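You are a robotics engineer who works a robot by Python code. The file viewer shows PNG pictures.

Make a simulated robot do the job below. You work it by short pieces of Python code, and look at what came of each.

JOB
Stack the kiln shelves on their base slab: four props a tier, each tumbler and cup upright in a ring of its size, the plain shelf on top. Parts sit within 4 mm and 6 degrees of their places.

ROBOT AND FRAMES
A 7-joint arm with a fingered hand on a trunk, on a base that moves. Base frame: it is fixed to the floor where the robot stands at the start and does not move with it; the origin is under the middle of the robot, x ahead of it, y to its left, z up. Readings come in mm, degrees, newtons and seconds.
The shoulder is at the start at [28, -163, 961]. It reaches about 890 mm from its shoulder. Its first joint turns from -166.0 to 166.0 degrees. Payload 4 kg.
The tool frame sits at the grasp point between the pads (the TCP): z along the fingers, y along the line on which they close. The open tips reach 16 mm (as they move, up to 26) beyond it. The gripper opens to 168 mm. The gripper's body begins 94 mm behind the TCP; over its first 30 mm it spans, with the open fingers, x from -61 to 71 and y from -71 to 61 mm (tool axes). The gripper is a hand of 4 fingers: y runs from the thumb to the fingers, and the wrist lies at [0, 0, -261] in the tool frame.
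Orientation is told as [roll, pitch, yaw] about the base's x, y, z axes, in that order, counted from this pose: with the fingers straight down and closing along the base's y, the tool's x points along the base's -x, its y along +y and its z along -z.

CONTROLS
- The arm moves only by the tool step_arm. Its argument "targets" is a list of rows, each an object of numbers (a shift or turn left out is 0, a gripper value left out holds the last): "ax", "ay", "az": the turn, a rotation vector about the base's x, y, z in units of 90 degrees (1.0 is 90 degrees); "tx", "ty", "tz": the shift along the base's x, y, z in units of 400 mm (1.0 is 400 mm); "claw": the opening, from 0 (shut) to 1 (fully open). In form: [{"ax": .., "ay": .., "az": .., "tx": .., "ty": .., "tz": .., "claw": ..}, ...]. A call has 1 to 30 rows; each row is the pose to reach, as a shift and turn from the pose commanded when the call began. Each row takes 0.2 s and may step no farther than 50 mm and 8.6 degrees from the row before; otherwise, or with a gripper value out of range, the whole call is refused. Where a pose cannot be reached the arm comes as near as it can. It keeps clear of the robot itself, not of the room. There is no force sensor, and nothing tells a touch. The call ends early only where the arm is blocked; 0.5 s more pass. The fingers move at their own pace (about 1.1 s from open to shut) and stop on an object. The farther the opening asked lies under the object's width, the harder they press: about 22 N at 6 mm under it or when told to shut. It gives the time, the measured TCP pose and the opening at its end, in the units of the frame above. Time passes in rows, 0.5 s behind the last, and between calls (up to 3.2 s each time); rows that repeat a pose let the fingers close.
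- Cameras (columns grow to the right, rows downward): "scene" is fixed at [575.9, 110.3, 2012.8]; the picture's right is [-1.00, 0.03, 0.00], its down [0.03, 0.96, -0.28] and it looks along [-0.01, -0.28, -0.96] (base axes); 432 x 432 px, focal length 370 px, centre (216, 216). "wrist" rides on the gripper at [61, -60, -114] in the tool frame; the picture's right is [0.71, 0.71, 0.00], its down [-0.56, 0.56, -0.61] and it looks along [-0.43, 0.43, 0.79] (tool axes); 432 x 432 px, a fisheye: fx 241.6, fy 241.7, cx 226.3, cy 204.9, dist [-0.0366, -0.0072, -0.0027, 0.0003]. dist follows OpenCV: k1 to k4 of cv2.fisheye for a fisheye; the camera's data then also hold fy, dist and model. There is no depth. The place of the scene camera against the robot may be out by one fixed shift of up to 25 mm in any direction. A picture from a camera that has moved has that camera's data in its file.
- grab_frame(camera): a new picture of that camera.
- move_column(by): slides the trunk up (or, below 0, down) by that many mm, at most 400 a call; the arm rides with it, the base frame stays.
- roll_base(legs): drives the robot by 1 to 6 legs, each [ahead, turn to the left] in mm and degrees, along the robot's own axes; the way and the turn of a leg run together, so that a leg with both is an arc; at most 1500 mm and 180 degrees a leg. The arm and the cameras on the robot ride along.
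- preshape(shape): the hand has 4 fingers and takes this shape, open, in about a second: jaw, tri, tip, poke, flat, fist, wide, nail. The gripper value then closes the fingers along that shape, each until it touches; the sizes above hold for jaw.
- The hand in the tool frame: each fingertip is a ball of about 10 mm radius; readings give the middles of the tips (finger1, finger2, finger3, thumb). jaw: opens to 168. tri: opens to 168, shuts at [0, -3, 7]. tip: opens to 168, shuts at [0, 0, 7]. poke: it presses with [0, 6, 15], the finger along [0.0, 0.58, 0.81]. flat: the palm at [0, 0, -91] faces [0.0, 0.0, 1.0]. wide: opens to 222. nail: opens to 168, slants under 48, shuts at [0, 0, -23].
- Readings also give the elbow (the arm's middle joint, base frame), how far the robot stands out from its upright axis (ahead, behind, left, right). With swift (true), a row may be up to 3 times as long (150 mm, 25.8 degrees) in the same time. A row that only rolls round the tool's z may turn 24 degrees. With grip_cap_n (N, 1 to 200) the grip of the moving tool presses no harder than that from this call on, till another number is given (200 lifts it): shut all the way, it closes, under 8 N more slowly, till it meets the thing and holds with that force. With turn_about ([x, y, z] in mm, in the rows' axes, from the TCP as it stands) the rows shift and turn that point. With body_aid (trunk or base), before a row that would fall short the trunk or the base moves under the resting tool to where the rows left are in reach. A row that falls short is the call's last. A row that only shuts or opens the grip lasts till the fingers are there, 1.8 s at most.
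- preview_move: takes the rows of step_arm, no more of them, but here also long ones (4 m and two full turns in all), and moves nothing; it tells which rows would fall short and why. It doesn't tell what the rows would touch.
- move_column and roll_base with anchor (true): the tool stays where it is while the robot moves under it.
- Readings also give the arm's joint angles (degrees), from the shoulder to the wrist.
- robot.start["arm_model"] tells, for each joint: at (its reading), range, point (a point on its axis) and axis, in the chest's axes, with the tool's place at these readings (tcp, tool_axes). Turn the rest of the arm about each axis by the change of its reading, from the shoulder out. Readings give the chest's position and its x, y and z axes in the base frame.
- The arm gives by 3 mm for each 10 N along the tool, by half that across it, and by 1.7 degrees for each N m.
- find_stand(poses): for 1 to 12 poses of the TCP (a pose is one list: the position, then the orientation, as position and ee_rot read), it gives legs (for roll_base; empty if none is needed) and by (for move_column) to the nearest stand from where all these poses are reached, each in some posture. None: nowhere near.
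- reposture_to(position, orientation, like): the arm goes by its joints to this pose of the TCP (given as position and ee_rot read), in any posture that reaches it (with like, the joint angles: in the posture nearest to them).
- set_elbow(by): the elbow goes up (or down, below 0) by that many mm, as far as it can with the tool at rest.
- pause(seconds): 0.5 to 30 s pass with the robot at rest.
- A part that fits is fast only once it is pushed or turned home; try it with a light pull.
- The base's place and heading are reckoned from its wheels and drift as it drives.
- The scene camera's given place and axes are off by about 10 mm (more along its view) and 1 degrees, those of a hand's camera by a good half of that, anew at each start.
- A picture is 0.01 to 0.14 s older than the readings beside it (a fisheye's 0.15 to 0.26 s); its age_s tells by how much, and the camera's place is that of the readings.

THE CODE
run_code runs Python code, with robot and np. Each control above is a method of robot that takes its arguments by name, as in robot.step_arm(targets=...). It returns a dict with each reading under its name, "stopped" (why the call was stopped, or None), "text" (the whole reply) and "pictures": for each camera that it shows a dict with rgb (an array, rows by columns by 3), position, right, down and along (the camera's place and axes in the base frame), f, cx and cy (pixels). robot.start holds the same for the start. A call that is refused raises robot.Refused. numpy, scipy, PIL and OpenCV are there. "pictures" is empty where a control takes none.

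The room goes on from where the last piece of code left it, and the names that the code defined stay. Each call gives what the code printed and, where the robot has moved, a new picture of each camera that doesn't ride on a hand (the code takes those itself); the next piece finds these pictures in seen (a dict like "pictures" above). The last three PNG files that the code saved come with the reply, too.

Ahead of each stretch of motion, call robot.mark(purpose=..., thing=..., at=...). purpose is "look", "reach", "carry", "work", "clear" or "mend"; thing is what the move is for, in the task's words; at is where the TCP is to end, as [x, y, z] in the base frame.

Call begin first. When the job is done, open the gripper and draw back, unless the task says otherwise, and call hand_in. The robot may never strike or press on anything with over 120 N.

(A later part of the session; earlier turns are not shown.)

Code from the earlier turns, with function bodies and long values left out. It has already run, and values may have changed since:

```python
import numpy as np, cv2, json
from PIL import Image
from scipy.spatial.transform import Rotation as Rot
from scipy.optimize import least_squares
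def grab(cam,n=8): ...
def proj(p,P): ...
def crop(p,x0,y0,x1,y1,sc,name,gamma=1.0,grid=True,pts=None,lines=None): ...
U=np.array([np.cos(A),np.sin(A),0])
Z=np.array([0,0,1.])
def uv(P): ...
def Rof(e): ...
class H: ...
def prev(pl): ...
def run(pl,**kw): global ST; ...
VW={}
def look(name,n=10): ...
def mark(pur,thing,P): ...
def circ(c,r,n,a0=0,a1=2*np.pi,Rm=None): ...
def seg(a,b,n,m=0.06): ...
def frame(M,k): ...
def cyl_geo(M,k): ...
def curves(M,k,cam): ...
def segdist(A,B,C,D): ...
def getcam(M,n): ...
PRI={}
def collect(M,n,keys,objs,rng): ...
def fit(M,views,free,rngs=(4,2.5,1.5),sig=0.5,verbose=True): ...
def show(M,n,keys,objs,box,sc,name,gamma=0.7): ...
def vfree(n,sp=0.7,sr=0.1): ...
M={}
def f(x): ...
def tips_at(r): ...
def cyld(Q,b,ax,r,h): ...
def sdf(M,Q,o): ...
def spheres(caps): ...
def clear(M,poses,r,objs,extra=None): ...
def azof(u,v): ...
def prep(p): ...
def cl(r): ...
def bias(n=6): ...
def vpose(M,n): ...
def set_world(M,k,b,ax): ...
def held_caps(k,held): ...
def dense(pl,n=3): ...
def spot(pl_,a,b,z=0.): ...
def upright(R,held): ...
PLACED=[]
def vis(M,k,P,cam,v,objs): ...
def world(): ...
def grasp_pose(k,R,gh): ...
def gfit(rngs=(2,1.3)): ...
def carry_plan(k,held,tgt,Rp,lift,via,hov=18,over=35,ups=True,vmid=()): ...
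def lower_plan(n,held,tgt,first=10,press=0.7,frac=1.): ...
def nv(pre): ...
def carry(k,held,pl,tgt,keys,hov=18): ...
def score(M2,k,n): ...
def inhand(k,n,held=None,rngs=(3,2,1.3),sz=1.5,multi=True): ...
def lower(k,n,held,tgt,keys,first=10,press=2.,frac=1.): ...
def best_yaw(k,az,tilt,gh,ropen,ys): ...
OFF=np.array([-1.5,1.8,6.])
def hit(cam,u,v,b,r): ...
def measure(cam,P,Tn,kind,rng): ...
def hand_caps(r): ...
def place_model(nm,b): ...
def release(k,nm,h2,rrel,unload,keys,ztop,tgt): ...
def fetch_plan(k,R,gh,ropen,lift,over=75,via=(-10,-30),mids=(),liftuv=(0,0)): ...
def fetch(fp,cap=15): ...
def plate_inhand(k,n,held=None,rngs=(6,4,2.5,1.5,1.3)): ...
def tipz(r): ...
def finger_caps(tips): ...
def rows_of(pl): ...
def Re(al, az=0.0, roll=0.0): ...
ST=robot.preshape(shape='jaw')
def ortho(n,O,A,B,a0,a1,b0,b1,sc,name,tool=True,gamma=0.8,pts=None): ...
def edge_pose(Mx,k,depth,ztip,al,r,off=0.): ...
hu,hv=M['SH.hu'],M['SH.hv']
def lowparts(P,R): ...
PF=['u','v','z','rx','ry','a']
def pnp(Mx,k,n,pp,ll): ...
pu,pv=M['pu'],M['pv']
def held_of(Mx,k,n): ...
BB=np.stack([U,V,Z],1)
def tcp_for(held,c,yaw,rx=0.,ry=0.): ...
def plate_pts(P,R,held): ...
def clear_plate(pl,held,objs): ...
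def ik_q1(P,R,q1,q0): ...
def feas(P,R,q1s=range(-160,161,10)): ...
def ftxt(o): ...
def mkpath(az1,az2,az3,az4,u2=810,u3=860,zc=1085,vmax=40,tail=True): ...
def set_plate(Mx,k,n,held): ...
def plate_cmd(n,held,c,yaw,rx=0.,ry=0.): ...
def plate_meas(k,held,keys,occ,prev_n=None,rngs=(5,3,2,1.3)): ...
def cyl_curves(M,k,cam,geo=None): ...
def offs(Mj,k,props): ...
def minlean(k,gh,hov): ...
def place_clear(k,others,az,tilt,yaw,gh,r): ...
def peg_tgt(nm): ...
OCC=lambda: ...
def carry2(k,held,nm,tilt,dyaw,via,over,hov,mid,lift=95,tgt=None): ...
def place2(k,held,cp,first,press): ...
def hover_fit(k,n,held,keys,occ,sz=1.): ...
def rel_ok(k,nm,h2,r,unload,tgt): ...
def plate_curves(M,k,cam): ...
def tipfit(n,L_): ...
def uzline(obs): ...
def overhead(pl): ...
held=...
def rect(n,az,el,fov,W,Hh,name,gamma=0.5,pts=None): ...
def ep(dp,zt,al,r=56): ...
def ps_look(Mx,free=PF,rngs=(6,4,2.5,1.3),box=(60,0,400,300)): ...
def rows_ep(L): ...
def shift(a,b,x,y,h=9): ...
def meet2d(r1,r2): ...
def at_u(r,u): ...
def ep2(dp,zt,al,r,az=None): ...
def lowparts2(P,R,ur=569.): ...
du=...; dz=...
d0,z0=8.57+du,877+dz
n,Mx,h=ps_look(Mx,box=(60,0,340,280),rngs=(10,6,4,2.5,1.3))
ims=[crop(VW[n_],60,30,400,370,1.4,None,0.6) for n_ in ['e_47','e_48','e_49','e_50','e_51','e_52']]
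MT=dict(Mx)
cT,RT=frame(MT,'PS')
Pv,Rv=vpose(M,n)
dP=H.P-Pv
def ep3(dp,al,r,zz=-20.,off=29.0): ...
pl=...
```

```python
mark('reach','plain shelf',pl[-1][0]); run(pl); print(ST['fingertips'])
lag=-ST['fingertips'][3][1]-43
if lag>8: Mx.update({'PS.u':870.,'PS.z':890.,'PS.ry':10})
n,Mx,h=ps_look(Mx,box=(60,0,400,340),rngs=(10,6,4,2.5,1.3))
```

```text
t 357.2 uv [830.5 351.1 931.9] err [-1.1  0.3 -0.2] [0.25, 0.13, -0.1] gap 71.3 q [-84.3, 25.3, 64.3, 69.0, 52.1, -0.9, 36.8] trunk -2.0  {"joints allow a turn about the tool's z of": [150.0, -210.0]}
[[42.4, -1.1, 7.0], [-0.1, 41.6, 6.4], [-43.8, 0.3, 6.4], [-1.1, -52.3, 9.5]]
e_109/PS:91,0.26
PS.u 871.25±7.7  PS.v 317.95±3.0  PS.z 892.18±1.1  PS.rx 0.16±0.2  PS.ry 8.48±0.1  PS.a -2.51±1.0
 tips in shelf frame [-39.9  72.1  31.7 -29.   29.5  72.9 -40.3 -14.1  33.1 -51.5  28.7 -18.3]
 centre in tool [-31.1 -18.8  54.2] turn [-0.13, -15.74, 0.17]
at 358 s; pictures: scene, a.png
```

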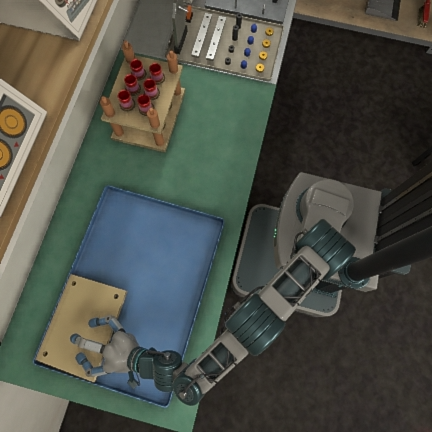

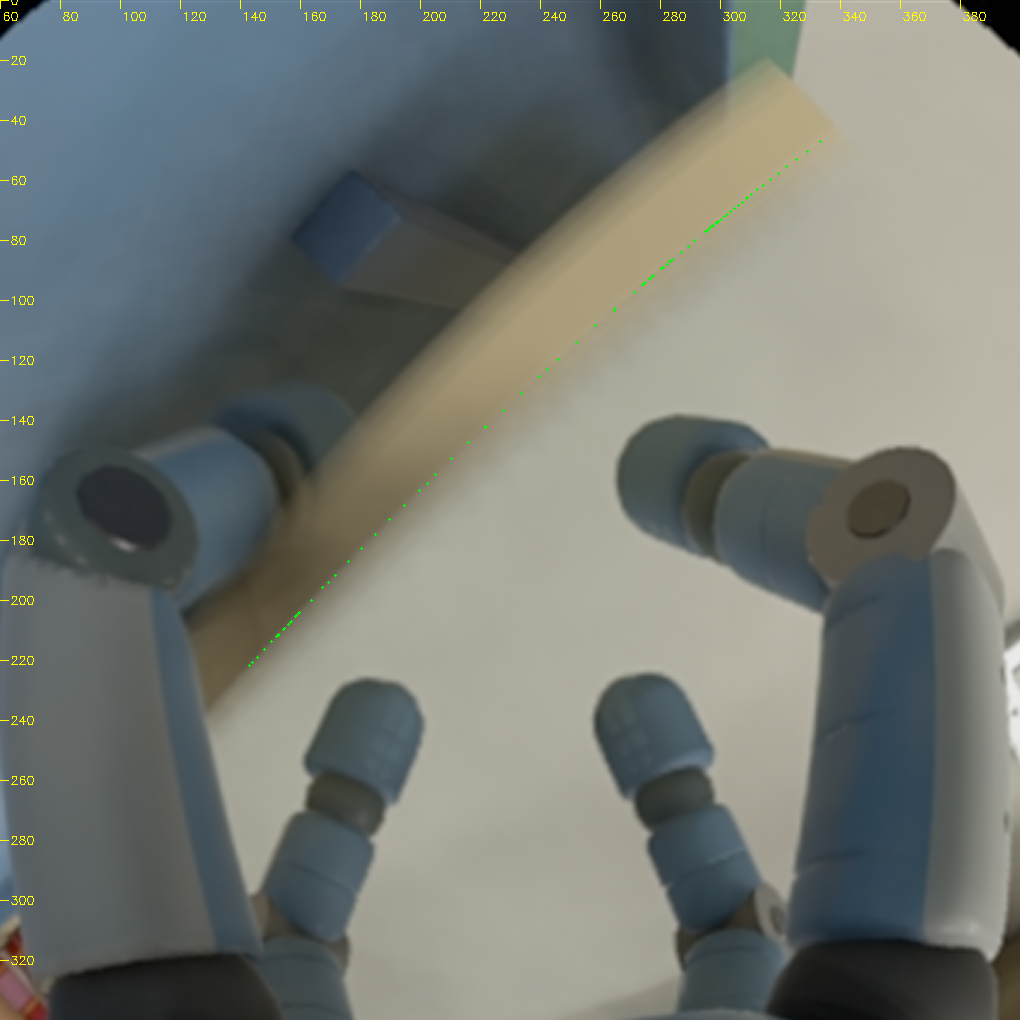

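```python
r_=robot.grab_frame(camera='wrist'); print({k:v for k,v in r_.items() if k not in('pictures',)})
if 'fingertips' in r_: ST={**ST,**{k:v for k,v in r_.items() if k in ST and k not in('pictures',)}}
n=nv('e'); p=look(n); print(p['sd']); crop(p,60,0,400,340,3,'b.png',0.7)
```

```text
{'stopped': None, 'text': 'taken', 'taken': ''}
3.4017265
at 358 s; pictures: b.png
```

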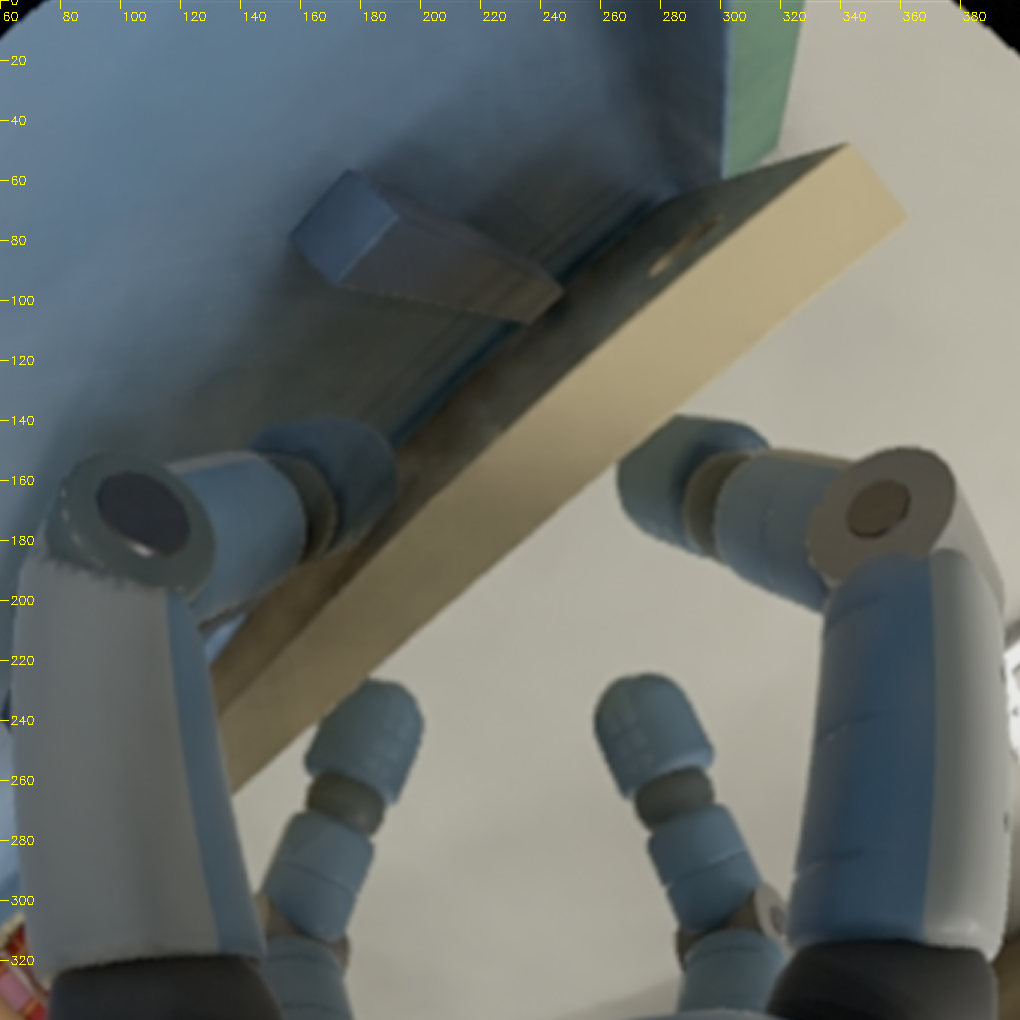

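```python
ST['fingertips'][3]=[0.,-43.,6.8]
Mx=dict(MT); Mx['PS.u']+=2
n,Mx,h=ps_look(Mx,box=(60,0,400,340),rngs=(10,6,4,2.5,1.3))
VW['s28']=grab('scene',10); print(shift('s19','s28',109,190), shift('s19','s28',222,218)); crop(VW['s28'],20,170,240,420,4,'b.png',0.8)
print({k:round(v,2) for k,v in M.items() if k.startswith('CNM') or k.startswith('CNL')}); print(sorted(PLACED))
```

```text
e_111/PS:125,0.51
PS.u 875.06±1.0  PS.v 314.39±0.4  PS.z 892.93±0.2  PS.rx -0.04±0.1  PS.ry 16.09±0.1  PS.a -6.46±0.4
 tips in shelf frame [-52.3  72.3  23.9 -44.3  30.8  66.8 -47.3 -13.7  26.5 -55.7  29.1 -17. ]
 centre in tool [-34.3 -17.3  57.7] turn [1.3, -8.02, -3.66]
[7.4, -2.4] [7.9, 10.2]
{'CNM.u': 861.75, 'CNM.v': -401.33, 'CNM.z': 985.4, 'CNL.u': 863.39, 'CNL.v': -343.91, 'CNL.z': 985.4}
['CFL', 'CFM', 'CFR', 'CNL', 'CNM', 'CNR', 'LFL', 'LFR', 'LNL', 'LNR', 'RS', 'SFL', 'SFR', 'SNL', 'SNR', 'TFL', 'TFR', 'TNL', 'TNR']
at 358 s; pictures: a.png, b.png
```

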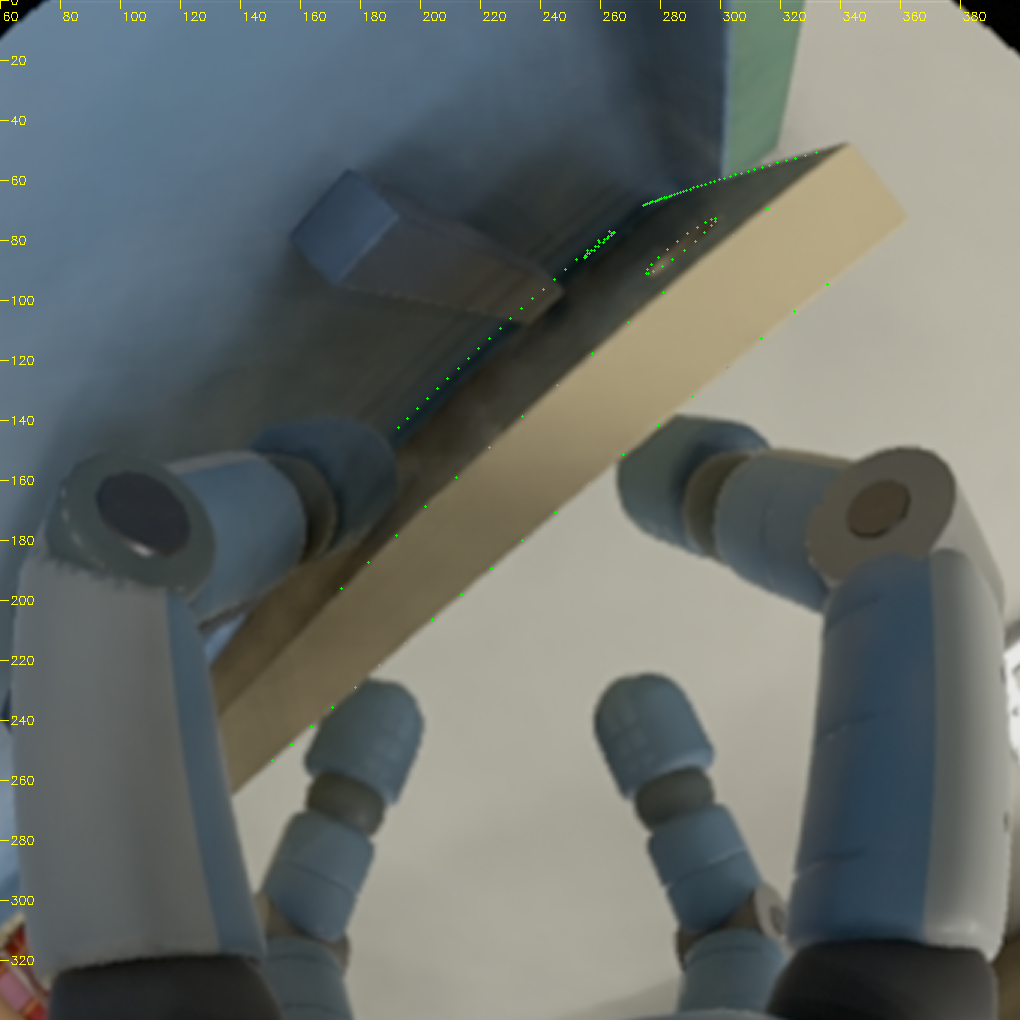

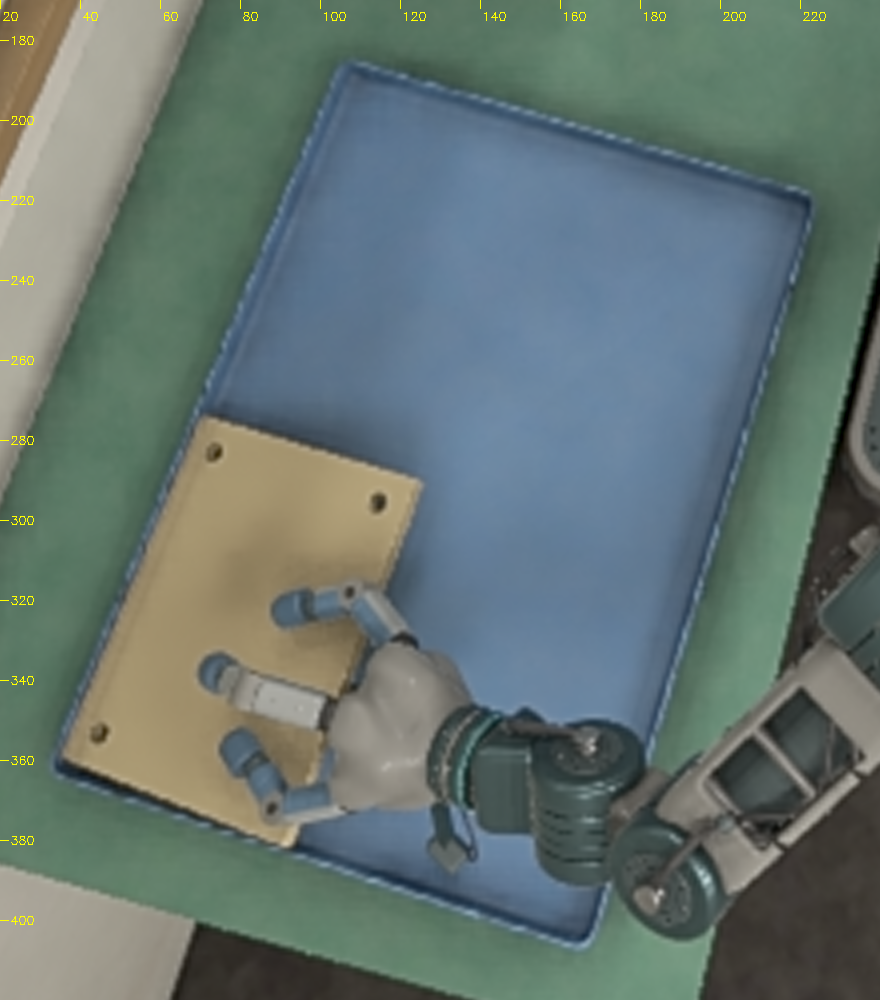

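```python
for i in range(2):
    for a,s_ in zip(PF,(8,5,4,1,3,3)): PRI['PS.'+a]=(Mx['PS.'+a],s_)
    fit(Mx,{n:(['PS'],[])},['PS.'+a for a in PF],rngs=(5,3,2,1.3))
    for a in PF: PRI.pop('PS.'+a)
h=held_of(Mx,'PS',n); show(Mx,n,['PS'],[],(120,30,380,290),4,'a.png')
cam=getcam(M,'s19')
ims=[]
for k in ['s0','s19','s28']:
    ims.append(np.hstack([crop(VW[k],x-15,y-15,x+15,y+15,10,None,0.8) for x,y in [(107,188),(224,218),(172,403),(40,364)]]))
Image.fromarray(np.vstack(ims)).save('b.png')
```

```text
e_111/PS:127,0.47
PS.u 870.98±1.0  PS.v 312.50±0.3  PS.z 892.51±0.2  PS.rx -0.30±0.1  PS.ry 16.53±0.1  PS.a -9.14±0.4
e_111/PS:127,0.43
PS.u 870.68±0.9  PS.v 312.31±0.3  PS.z 892.47±0.2  PS.rx -0.33±0.1  PS.ry 16.58±0.1  PS.a -9.30±0.3
 tips in shelf frame [-52.2  72.7  24.3 -42.6  32.   67.7 -43.1 -13.   27.8 -53.2  29.  -16.2]
 centre in tool [-36.5 -19.4  54. ] turn [2.18, -7.43, -6.4]
at 358 s; pictures: a.png, b.png
```

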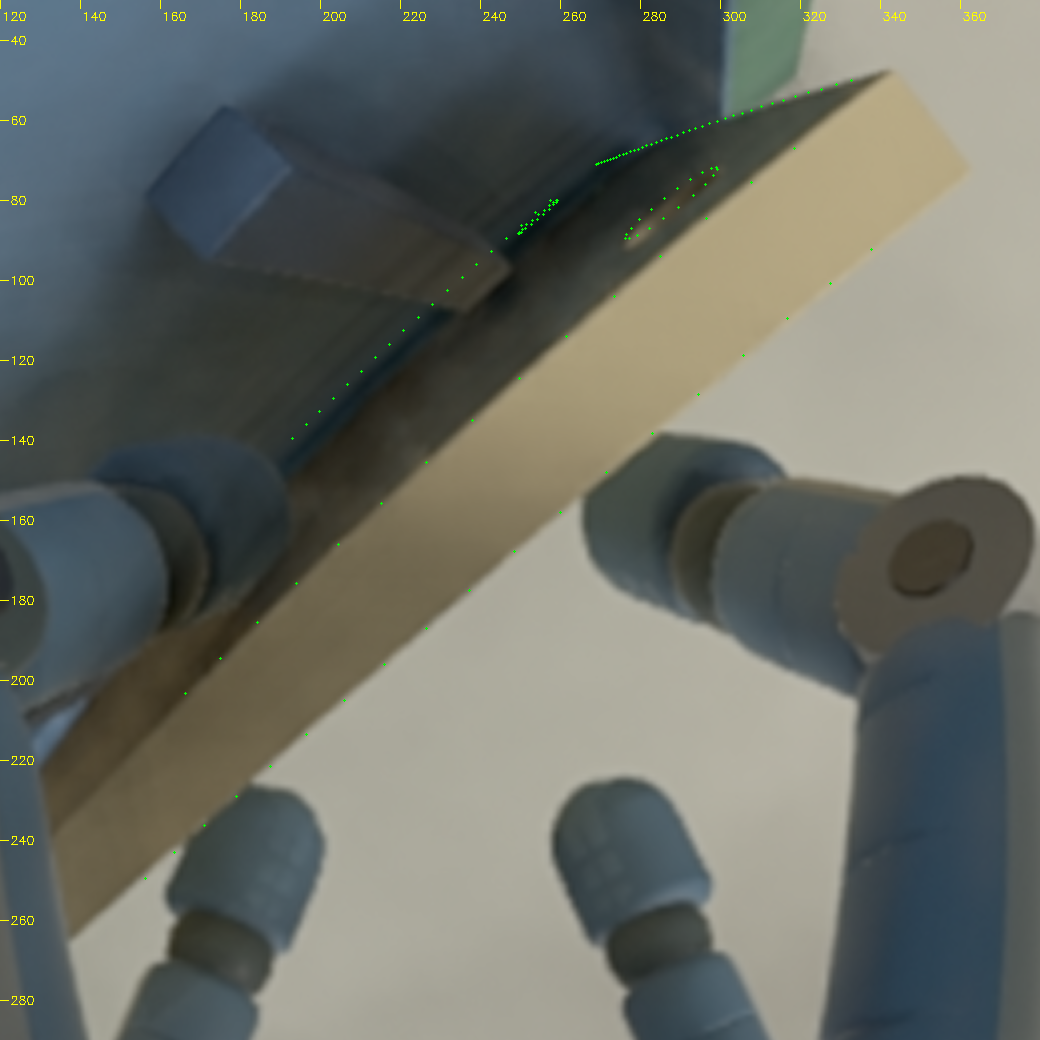

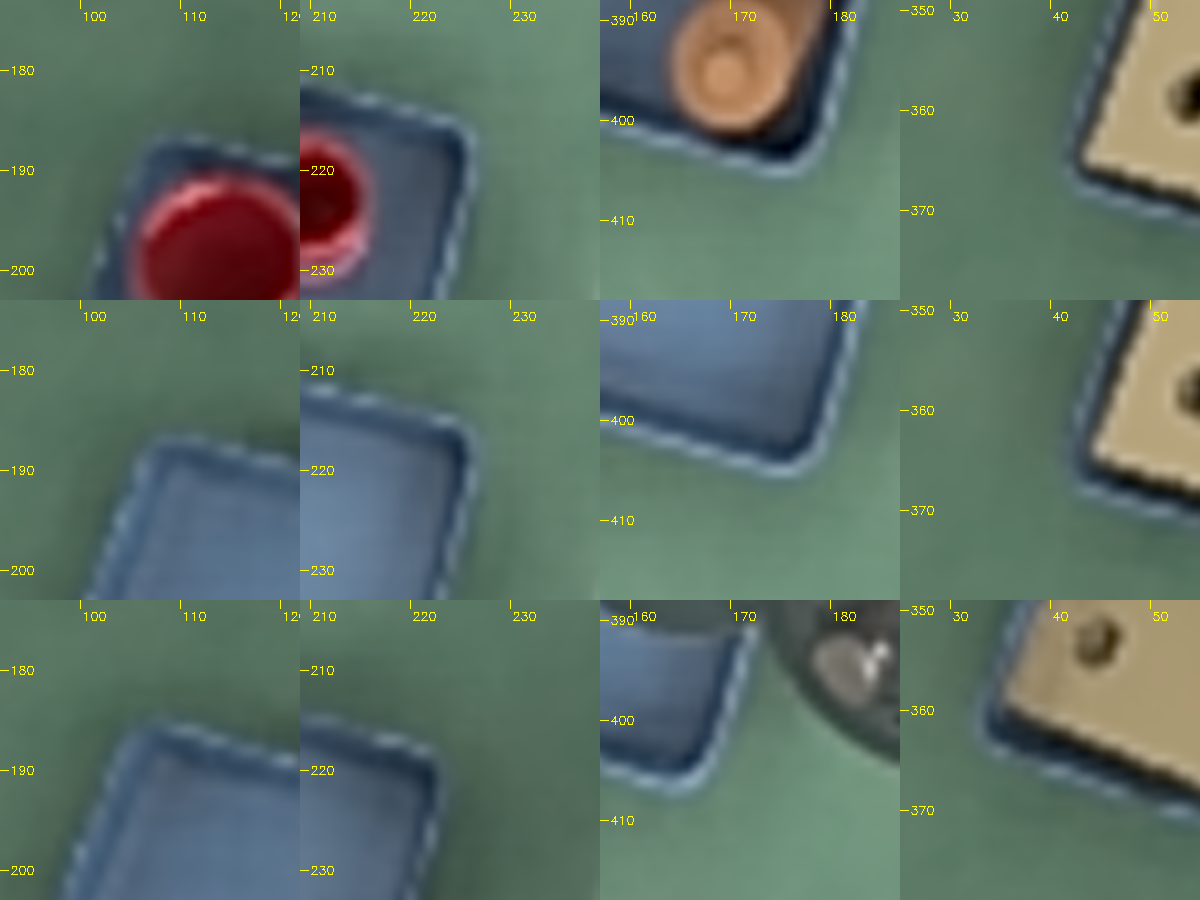

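```python
M1=dict(MT); M1.update({'PS.u':885.,'PS.v':316.,'PS.z':893.,'PS.ry':15.,'PS.a':-4.})
camw=getcam(M,n); cams=getcam(M,'s19'); print([k for k in M if k.startswith('s19') or k.startswith('s28')])
def res(x):
    Mq={**M1,**{'PS.'+a:v for a,v in zip(PF,x)}}; c,Rm=frame(Mq,'PS'); W=lambda q: np.array(q,float)@Rm.T+c
    r=[(proj(camw,W([[-hu,hv,-11.8],[-hu,hv,0],[-pu,pv,-11.8]]))-[[342.6,47.4],[362.6,72.0],[287.6,82]]).ravel()]
    def ld(a,b,pts):
        L=proj(camw,W(np.linspace(a,b,2000))); return [np.linalg.norm(L-p_,axis=1).min() for p_ in pts]
    r.append(ld([hu,-hv,-11.8],[hu,hv,-11.8],[(233,108.5),(193,148.5)]))
    r.append(ld([-hu,-hv,-11.8],[-hu,hv,-11.8],[(135,238),(215,156)]))
    r.append(ld([-hu,-hv,0],[-hu,hv,0],[(138,264),(266,153)]))
    r.append(ld([-hu,hv,-11.8],[hu,hv,-11.8],[(301,59.5)]))
    s_=proj(cams,W([[pu,-pv,0],[-pu,-pv,0],[pu,pv,0]]))-[[73.5,283],[114.5,295.7],[44.5,353.3]]
    r.append(2*(s_-s_.mean(0)).ravel()); r.append(0.5*s_.mean(0))
    return np.concatenate(r)
o=least_squares(res,[M1['PS.'+a] for a in PF]); print(np.round(o.x,2).tolist(),np.round(o.fun,1))
Mx={**M1,**{'PS.'+a:float(v) for a,v in zip(PF,o.x)}}
for a,s_ in zip(PF,(4,3,3,1,2,.5)): PRI['PS.'+a]=(Mx['PS.'+a],s_)
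fit(Mx,{n:(['PS'],[])},['PS.'+a for a in PF],rngs=(2,1.3))
for a in PF: PRI.pop('PS.'+a)
h=held_of(Mx,'PS',n); show(Mx,n,['PS'],[],(120,30,380,290),4,'a.png')
```

```text
[]
[879.56, 317.96, 895.09, -0.08, 14.75, -3.55] [-0.  -0.4 -0.1  0.8  0.1 -0.4  0.3  0.1  0.7  0.2  0.7  0.2  0.2 -0.2  0.1 -0.1  0.2  0.3 -0.3 -0.1 -0.5]
e_111/PS:127,0.14
PS.u 879.09±0.8  PS.v 317.78±0.3  PS.z 895.28±0.2  PS.rx 0.03±0.1  PS.ry 14.63±0.1  PS.a -3.38±0.3
 tips in shelf frame [-51.   71.   22.9 -44.   28.6  65.1 -50.3 -15.2  24.3 -57.6  28.5 -18.4]
 centre in tool [-30.7 -13.5  60.2] turn [0.1, -9.51, -0.67]
at 358 s; pictures: a.png
```

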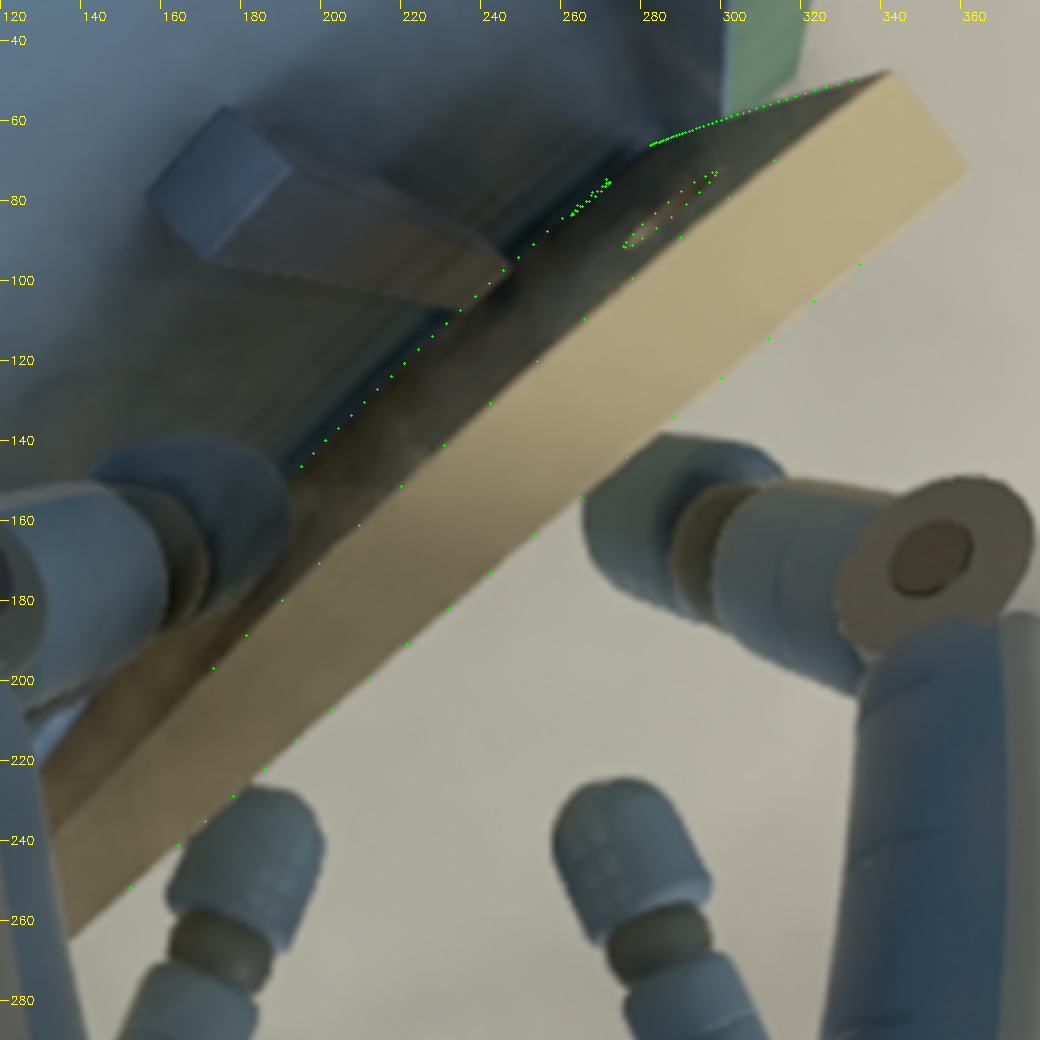

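```python
MT=dict(Mx); cT,RT=frame(MT,'PS'); Pv,Rv=vpose(M,n); dP=H.P-Pv; piv=cT+RT@[50,0,-11.8]
def ep4(th,dp,al,r,off=28.6,zz=-18.4):
    Rm=BB@Rot.from_euler('xyz',[0,th,MT['PS.a']],degrees=True).as_matrix(); R=Re(al,-2.6); T=piv+Rm@[-hu+dp-50,off,zz+11.8]
    return T-R@np.array([OFF[0],OFF[1]-r,6.8])+dP,R,cl(r)
print(uv(ep4(14.63,37.9,24,43)[0]),uv(H.P))
pl=[ep4(12.5,38.5,23,43),ep4(10,41.5,21.5,43),ep4(9,45.5,20.5,43),ep4(9,46.5,20,43)]
print([uv(p[0]) for p in pl],prev(pl),[lowparts2(p[0],p[1],585) for p in pl])
mark('reach','plain shelf',pl[-1][0]); run(pl)
n,Mx,h=ps_look({**MT,**dict(zip(['PS.u','PS.v','PS.z'],uv(piv+BB@Rot.from_euler('xyz',[0,9,MT['PS.a']],degrees=True).as_matrix()@[-50,0,11.8]))),'PS.ry':9.},box=(60,0,400,340),rngs=(5,3,2,1.3)); print(ST['fingertips'])
```

```text
[831.5 351.  932.2] [831.6 350.7 932.1]
[array([830.7, 351. , 928.3]), array([832. , 350.9, 923.3]), array([835. , 350.8, 921.1]), array([835.6, 350.7, 921. ])] every row is in reach [(39.5, 93.6), (30.5, 84.0), (25.5, 78.5), (24.1, 76.6)]
t 359.1 uv [834.7 352.9 922.7] err [-1.   2.1  1.7] [0.16, 0.16, -0.1] gap 64.5 q [-83.9, 24.2, 69.2, 66.2, 55.1, -4.8, 38.6] trunk -2.0  {"joints allow a turn about the tool's z of": [150.0, -210.0]}
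e_112/PS:131,0.19
PS.u 881.39±0.9  PS.v 315.99±0.4  PS.z 890.06±0.2  PS.rx 0.14±0.1  PS.ry 9.95±0.1  PS.a -5.79±0.4
 tips in shelf frame [-50.5  71.7  22.  -41.2  30.1  64.6 -46.2 -14.3  24.4 -55.6  27.5 -17.2]
 centre in tool [-33.2 -13.4  56.9] turn [1.17, -10.28, -3.13]
[[42.4, -1.1, 7.0], [-0.1, 41.6, 6.4], [-43.8, 0.3, 6.4], [-1.1, -41.5, 6.8]]
at 359 s; pictures: scene, a.png
```

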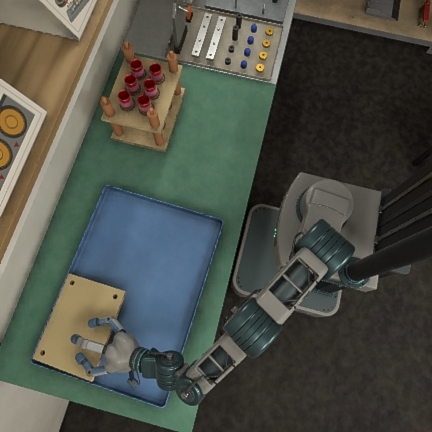

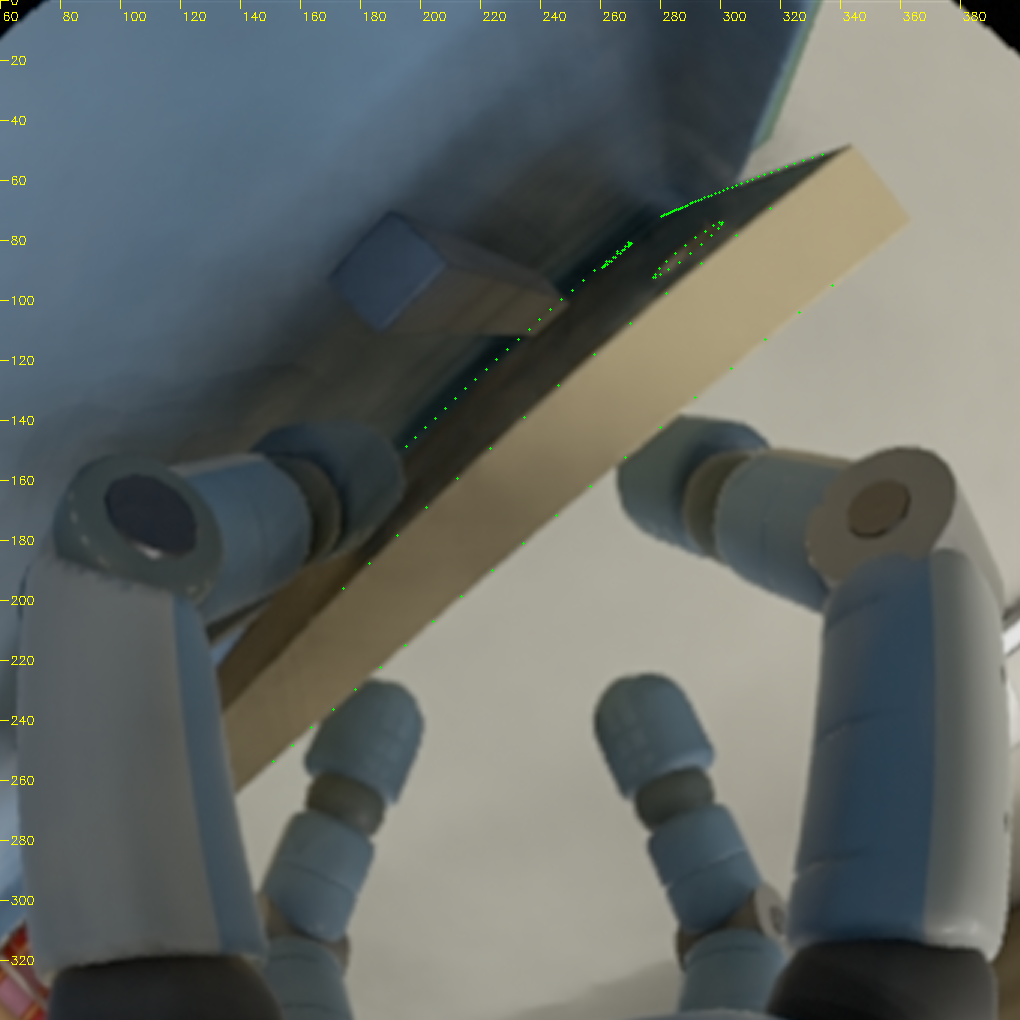

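```python
mark('reach','plain shelf',H.P); run([(H.P,H.R,0.)],grip_cap_n=200); print(ST['fingertips'])
n=nv('e'); p=look(n,3); print(p['sd']); crop(p,60,0,400,340,3,'b.png',0.7)
```

```text
t 364.2 uv [835.6 350.3 921.1] err [-0.1 -0.4  0.1] [0.03, 0.09, -0.1] gap 23.1 q [-83.8, 24.1, 69.5, 66.0, 55.2, -5.0, 38.7] trunk -2.0  {"joints allow a turn about the tool's z of": [150.0, -210.0]}
[[7.7, -0.3, 8.4], [0.7, 10.7, 9.5], [-6.2, 0.6, 8.5], [-0.2, -30.5, 2.0]]
0.86599666
at 364 s; pictures: scene, b.png
```

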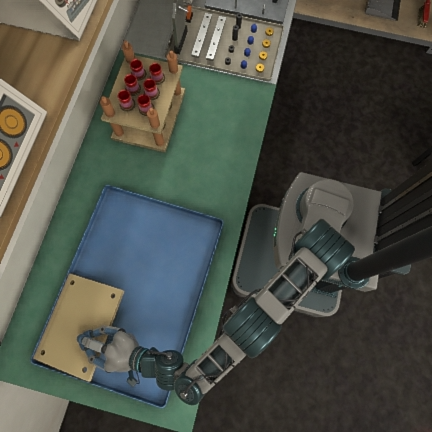

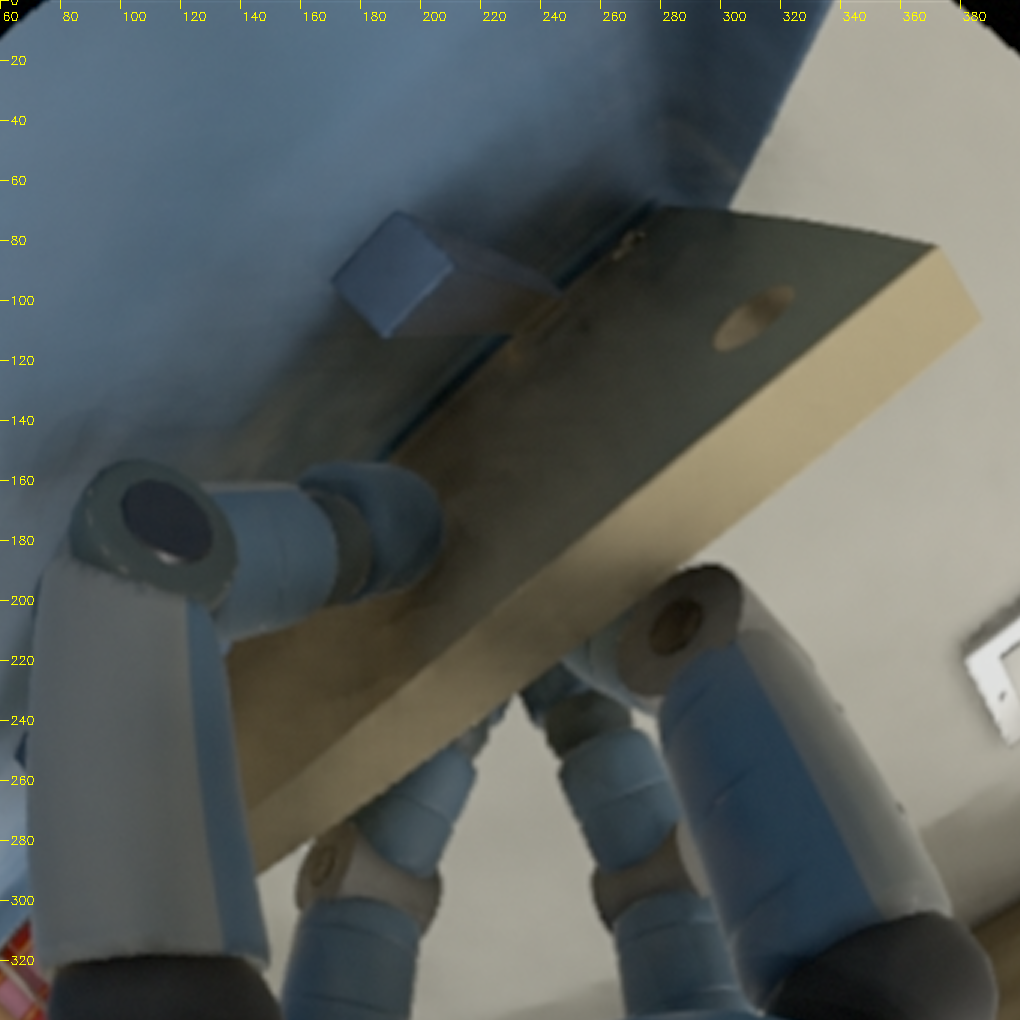

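```python
def pnp_ps(n,Mi,pts,lines=()):
    cam=getcam(M,n)
    def res(x):
        c,Rm=frame({**Mi,**{'PS.'+a:v for a,v in zip(PF,x)}},'PS'); W=lambda q: np.array(q,float)@Rm.T+c
        r=[(proj(cam,W([a for a,b in pts]))-np.array([b for a,b in pts])).ravel()]
        for a,b,ps in lines:
            L=proj(cam,W(np.linspace(a,b,3000))); r.append([np.linalg.norm(L-p_,axis=1).min() for p_ in ps])
        return np.concatenate(r)
    o=least_squares(res,[Mi['PS.'+a] for a in PF],diff_step=None); print(np.round(o.x,2).tolist(),np.round(o.fun,1))
    return {**Mi,**{'PS.'+a:float(v) for a,v in zip(PF,o.x)}}
def ps_ref(n,Mx,rngs=(2,1.3),box=(60,0,400,340)):
    Mx=dict(Mx); prep(VW[n])
    for a,s_ in zip(PF,(4,3,3,1,2,1)): PRI['PS.'+a]=(Mx['PS.'+a],s_)
    fit(Mx,{n:(['PS'],[])},['PS.'+a for a in PF],rngs=rngs)
    for a in PF: PRI.pop('PS.'+a)
    h=held_of(Mx,'PS',n); show(Mx,n,['PS'],[],box,3,'a.png'); return Mx,h
prep(VW[n])
Mx=pnp_ps(n,{**MT,'PS.u':883,'PS.ry':17},[([-hu,hv,-11.8],(372,81.5)),([-hu,hv,0],(387.5,106.5)),([-pu,pv,-11.8],(311,106)),([pu,pv,-11.8],(269.5,81))],[([-hu,-hv,-11.8],[-hu,hv,-11.8],[(143,270)]),([-hu,-hv,0],[-hu,hv,0],[(146,291)])])
Mx,h=ps_ref(n,Mx)
```

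```text
[886.73, 317.64, 895.89, 0.09, 15.14, -3.59] [ 0.4  0.1 -0.4  0.5 -0.3 -0.9  0.2  0.2  0.2  0.1]
e_113/PS:140,0.16
PS.u 885.12±0.6  PS.v 316.57±0.2  PS.z 896.22±0.2  PS.rx -0.06±0.1  PS.ry 15.09±0.1  PS.a -4.17±0.1
 tips in shelf frame [-47.8  36.2  11.6 -45.6  29.3  22.5 -47.3  22.3  12.6 -56.7  27.9 -17.9]
 centre in tool [-31.2  -6.2  56.1] turn [0.44, -5.01, -1.5]
at 364 s; pictures: a.png
```

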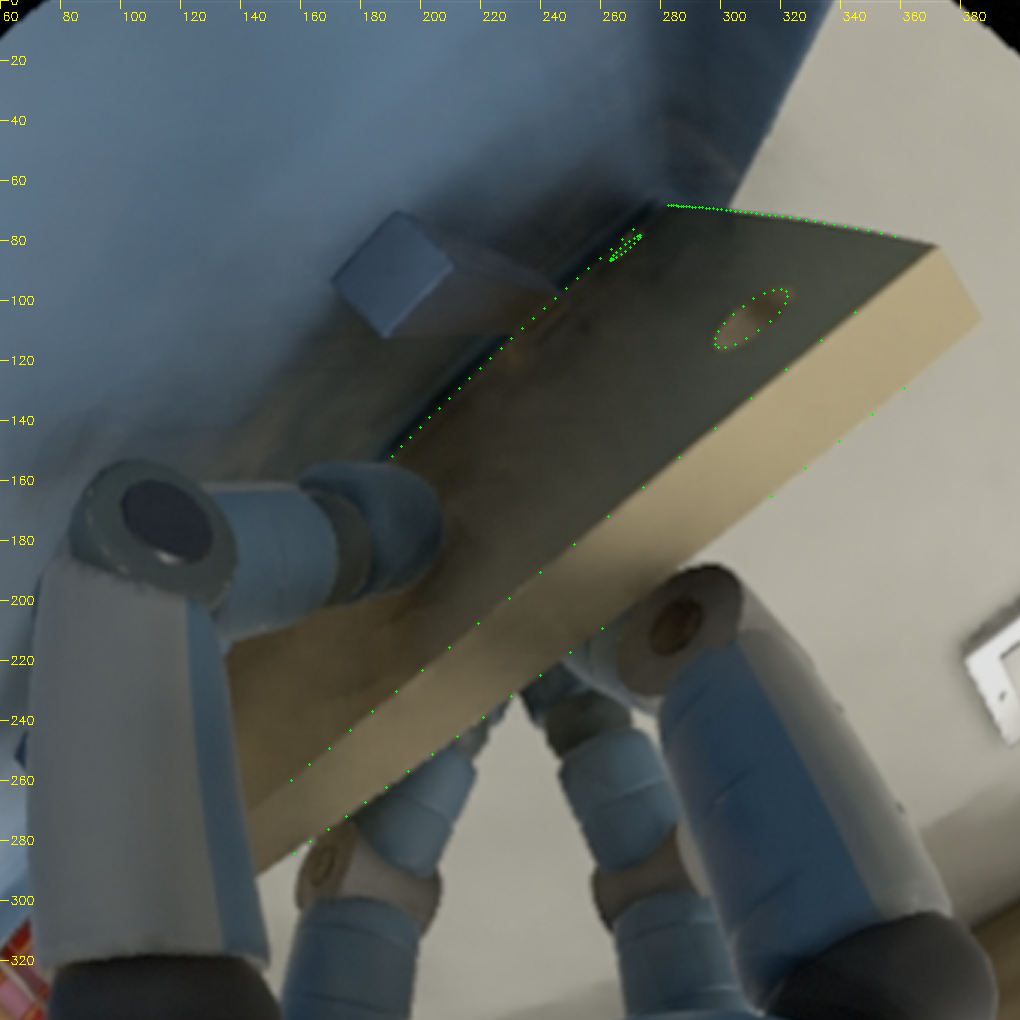

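```python
T0=H.P+H.R@np.array([0,-30,3.]); pl=[]
for al,dz,du in [(18,0,-1),(14.5,2,-3),(10.5,8,-4.5),(6.5,18,-5.5),(3,30,-6),(0.5,41,-6),(0,45,-6)]:
    R=Re(al,-2.6); pl.append((T0+Z*dz+U*du-R@np.array([0,-30,3.]),R,0.))
print([uv(p[0]) for p in pl],prev(pl),[lowparts2(p[0],p[1],590) for p in pl])
mark('carry','plain shelf',pl[-1][0]); run(pl); print(ST['fingertips'])
n=nv('e'); p=look(n,6); print(p['sd']); crop(p,60,0,400,340,3,'b.png',0.7)
```

```text
[array([833.6, 350.8, 921.2]), array([829.8, 350.8, 923.5]), array([826.2, 350.9, 929.8]), array([823.1, 351. , 939.9]), array([820.8, 351.1, 951.9]), array([819.5, 351.2, 962.8]), array([819.2, 351.2, 966.7])] every row is in reach [(18.9, 67.3), (11.9, 55.1), (7.6, 45.0), (7.4, 39.0), (10.7, 36.9), (15.5, 37.8), (18.3, 39.7)]
t 369.0 uv [818.6 352.4 967.8] err [-0.6  1.2  1.1] [0.0, -0.32, 0.2] gap 29.7 q [-86.6, 22.9, 79.3, 60.1, 72.9, -19.4, 46.6] trunk -2.0  {"joints allow a turn about the tool's z of": [150.0, -220.0]}
[[8.0, -0.1, 9.4], [0.1, 12.2, 11.2], [-7.4, 0.6, 8.4], [-0.3, -47.1, 6.9]]
2.5933843
at 369 s; pictures: scene, b.png
```

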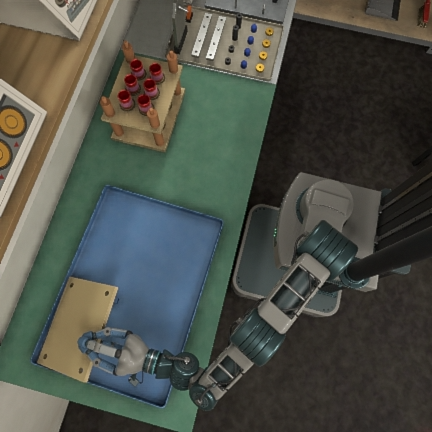

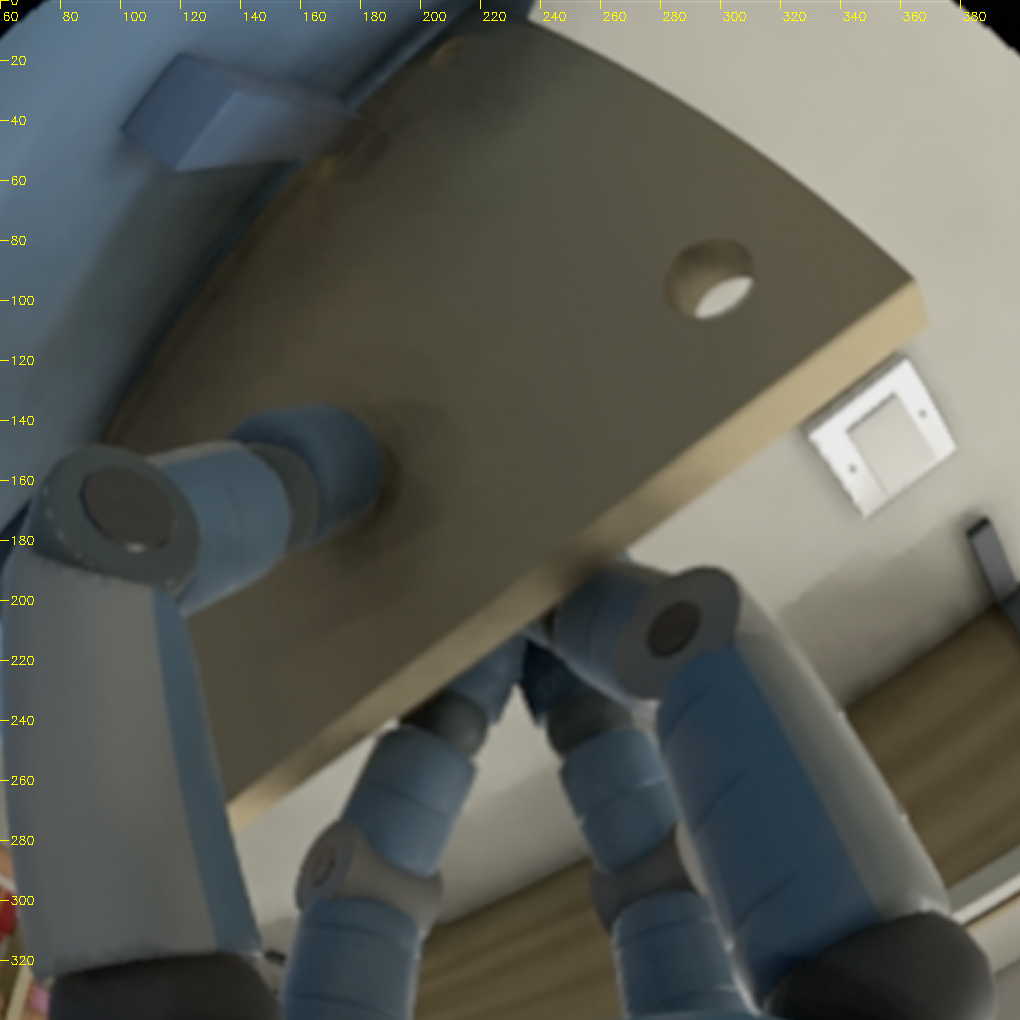

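```python
n=nv('e'); p=look(n,8); print(p['sd']); prep(p); crop(p,60,0,400,340,3,'b.png',0.7)
Mx=pnp_ps(n,{**MT,'PS.u':885,'PS.z':912,'PS.ry':28},[([-hu,hv,-11.8],(365,93)),([-hu,hv,0],(369.5,108.5)),([-pu,pv,-11.8],(296.5,93)),([pu,pv,-11.8],(209,17.5))],[([-hu,-hv,-11.8],[-hu,hv,-11.8],[(136,268)]),([-hu,-hv,0],[-hu,hv,0],[(139,277)])])
Mx,h=ps_ref(n,Mx,rngs=(3,2,1.3))
VW['s29']=grab('scene',10); print(shift('s19','s29',109,190), shift('s19','s29',222,218))
print({k:round(v,2) for k,v in M.items() if k.split('.')[0] in ('C','CUP','S','L','T')})
```

```text
2.8261576
[885.79, 320.99, 911.28, 2.09, 28.92, -0.34] [ 0.3  0.6 -0.3  0.1 -0.2 -1.   0.2  0.1  0.3  0. ]
e_115/PS:156,0.38
PS.u 882.86±0.5  PS.v 319.70±0.1  PS.z 909.23±0.2  PS.rx 2.01±0.1  PS.ry 28.65±0.2  PS.a -1.45±0.1
 tips in shelf frame [-77.5  36.9  25.5 -81.9  29.4  37.4 -78.9  21.5  26.  -57.2  27.2 -16.7]
 centre in tool [-28.7 -58.9  65.1] turn [1.91, 28.68, 0.86]
[9.8, -3.1] [1.7, 15.0]
{'C.h': 45.53, 'T.h': 87.9, 'S.h': 59.21, 'C.r': 18.79, 'T.r': 26.37, 'L.h': 104.65, 'C.r2': 16.53, 'T.r2': 23.3, 'C.r0': 15.97, 'T.r0': 20.3, 'C.d2': 0.33, 'T.d2': -0.19, 'C.d0': -1.76, 'T.d0': -1.97, 'C.bs': 3.39, 'T.bs': 2.55, 'T.rr': 24.65, 'C.rr': 17.39, 'T.b0': 25.91, 'T.b1': 61.86, 'C.b0': 12.82, 'C.b1': 31.64}
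at 373 s; pictures: b.png, a.png
```

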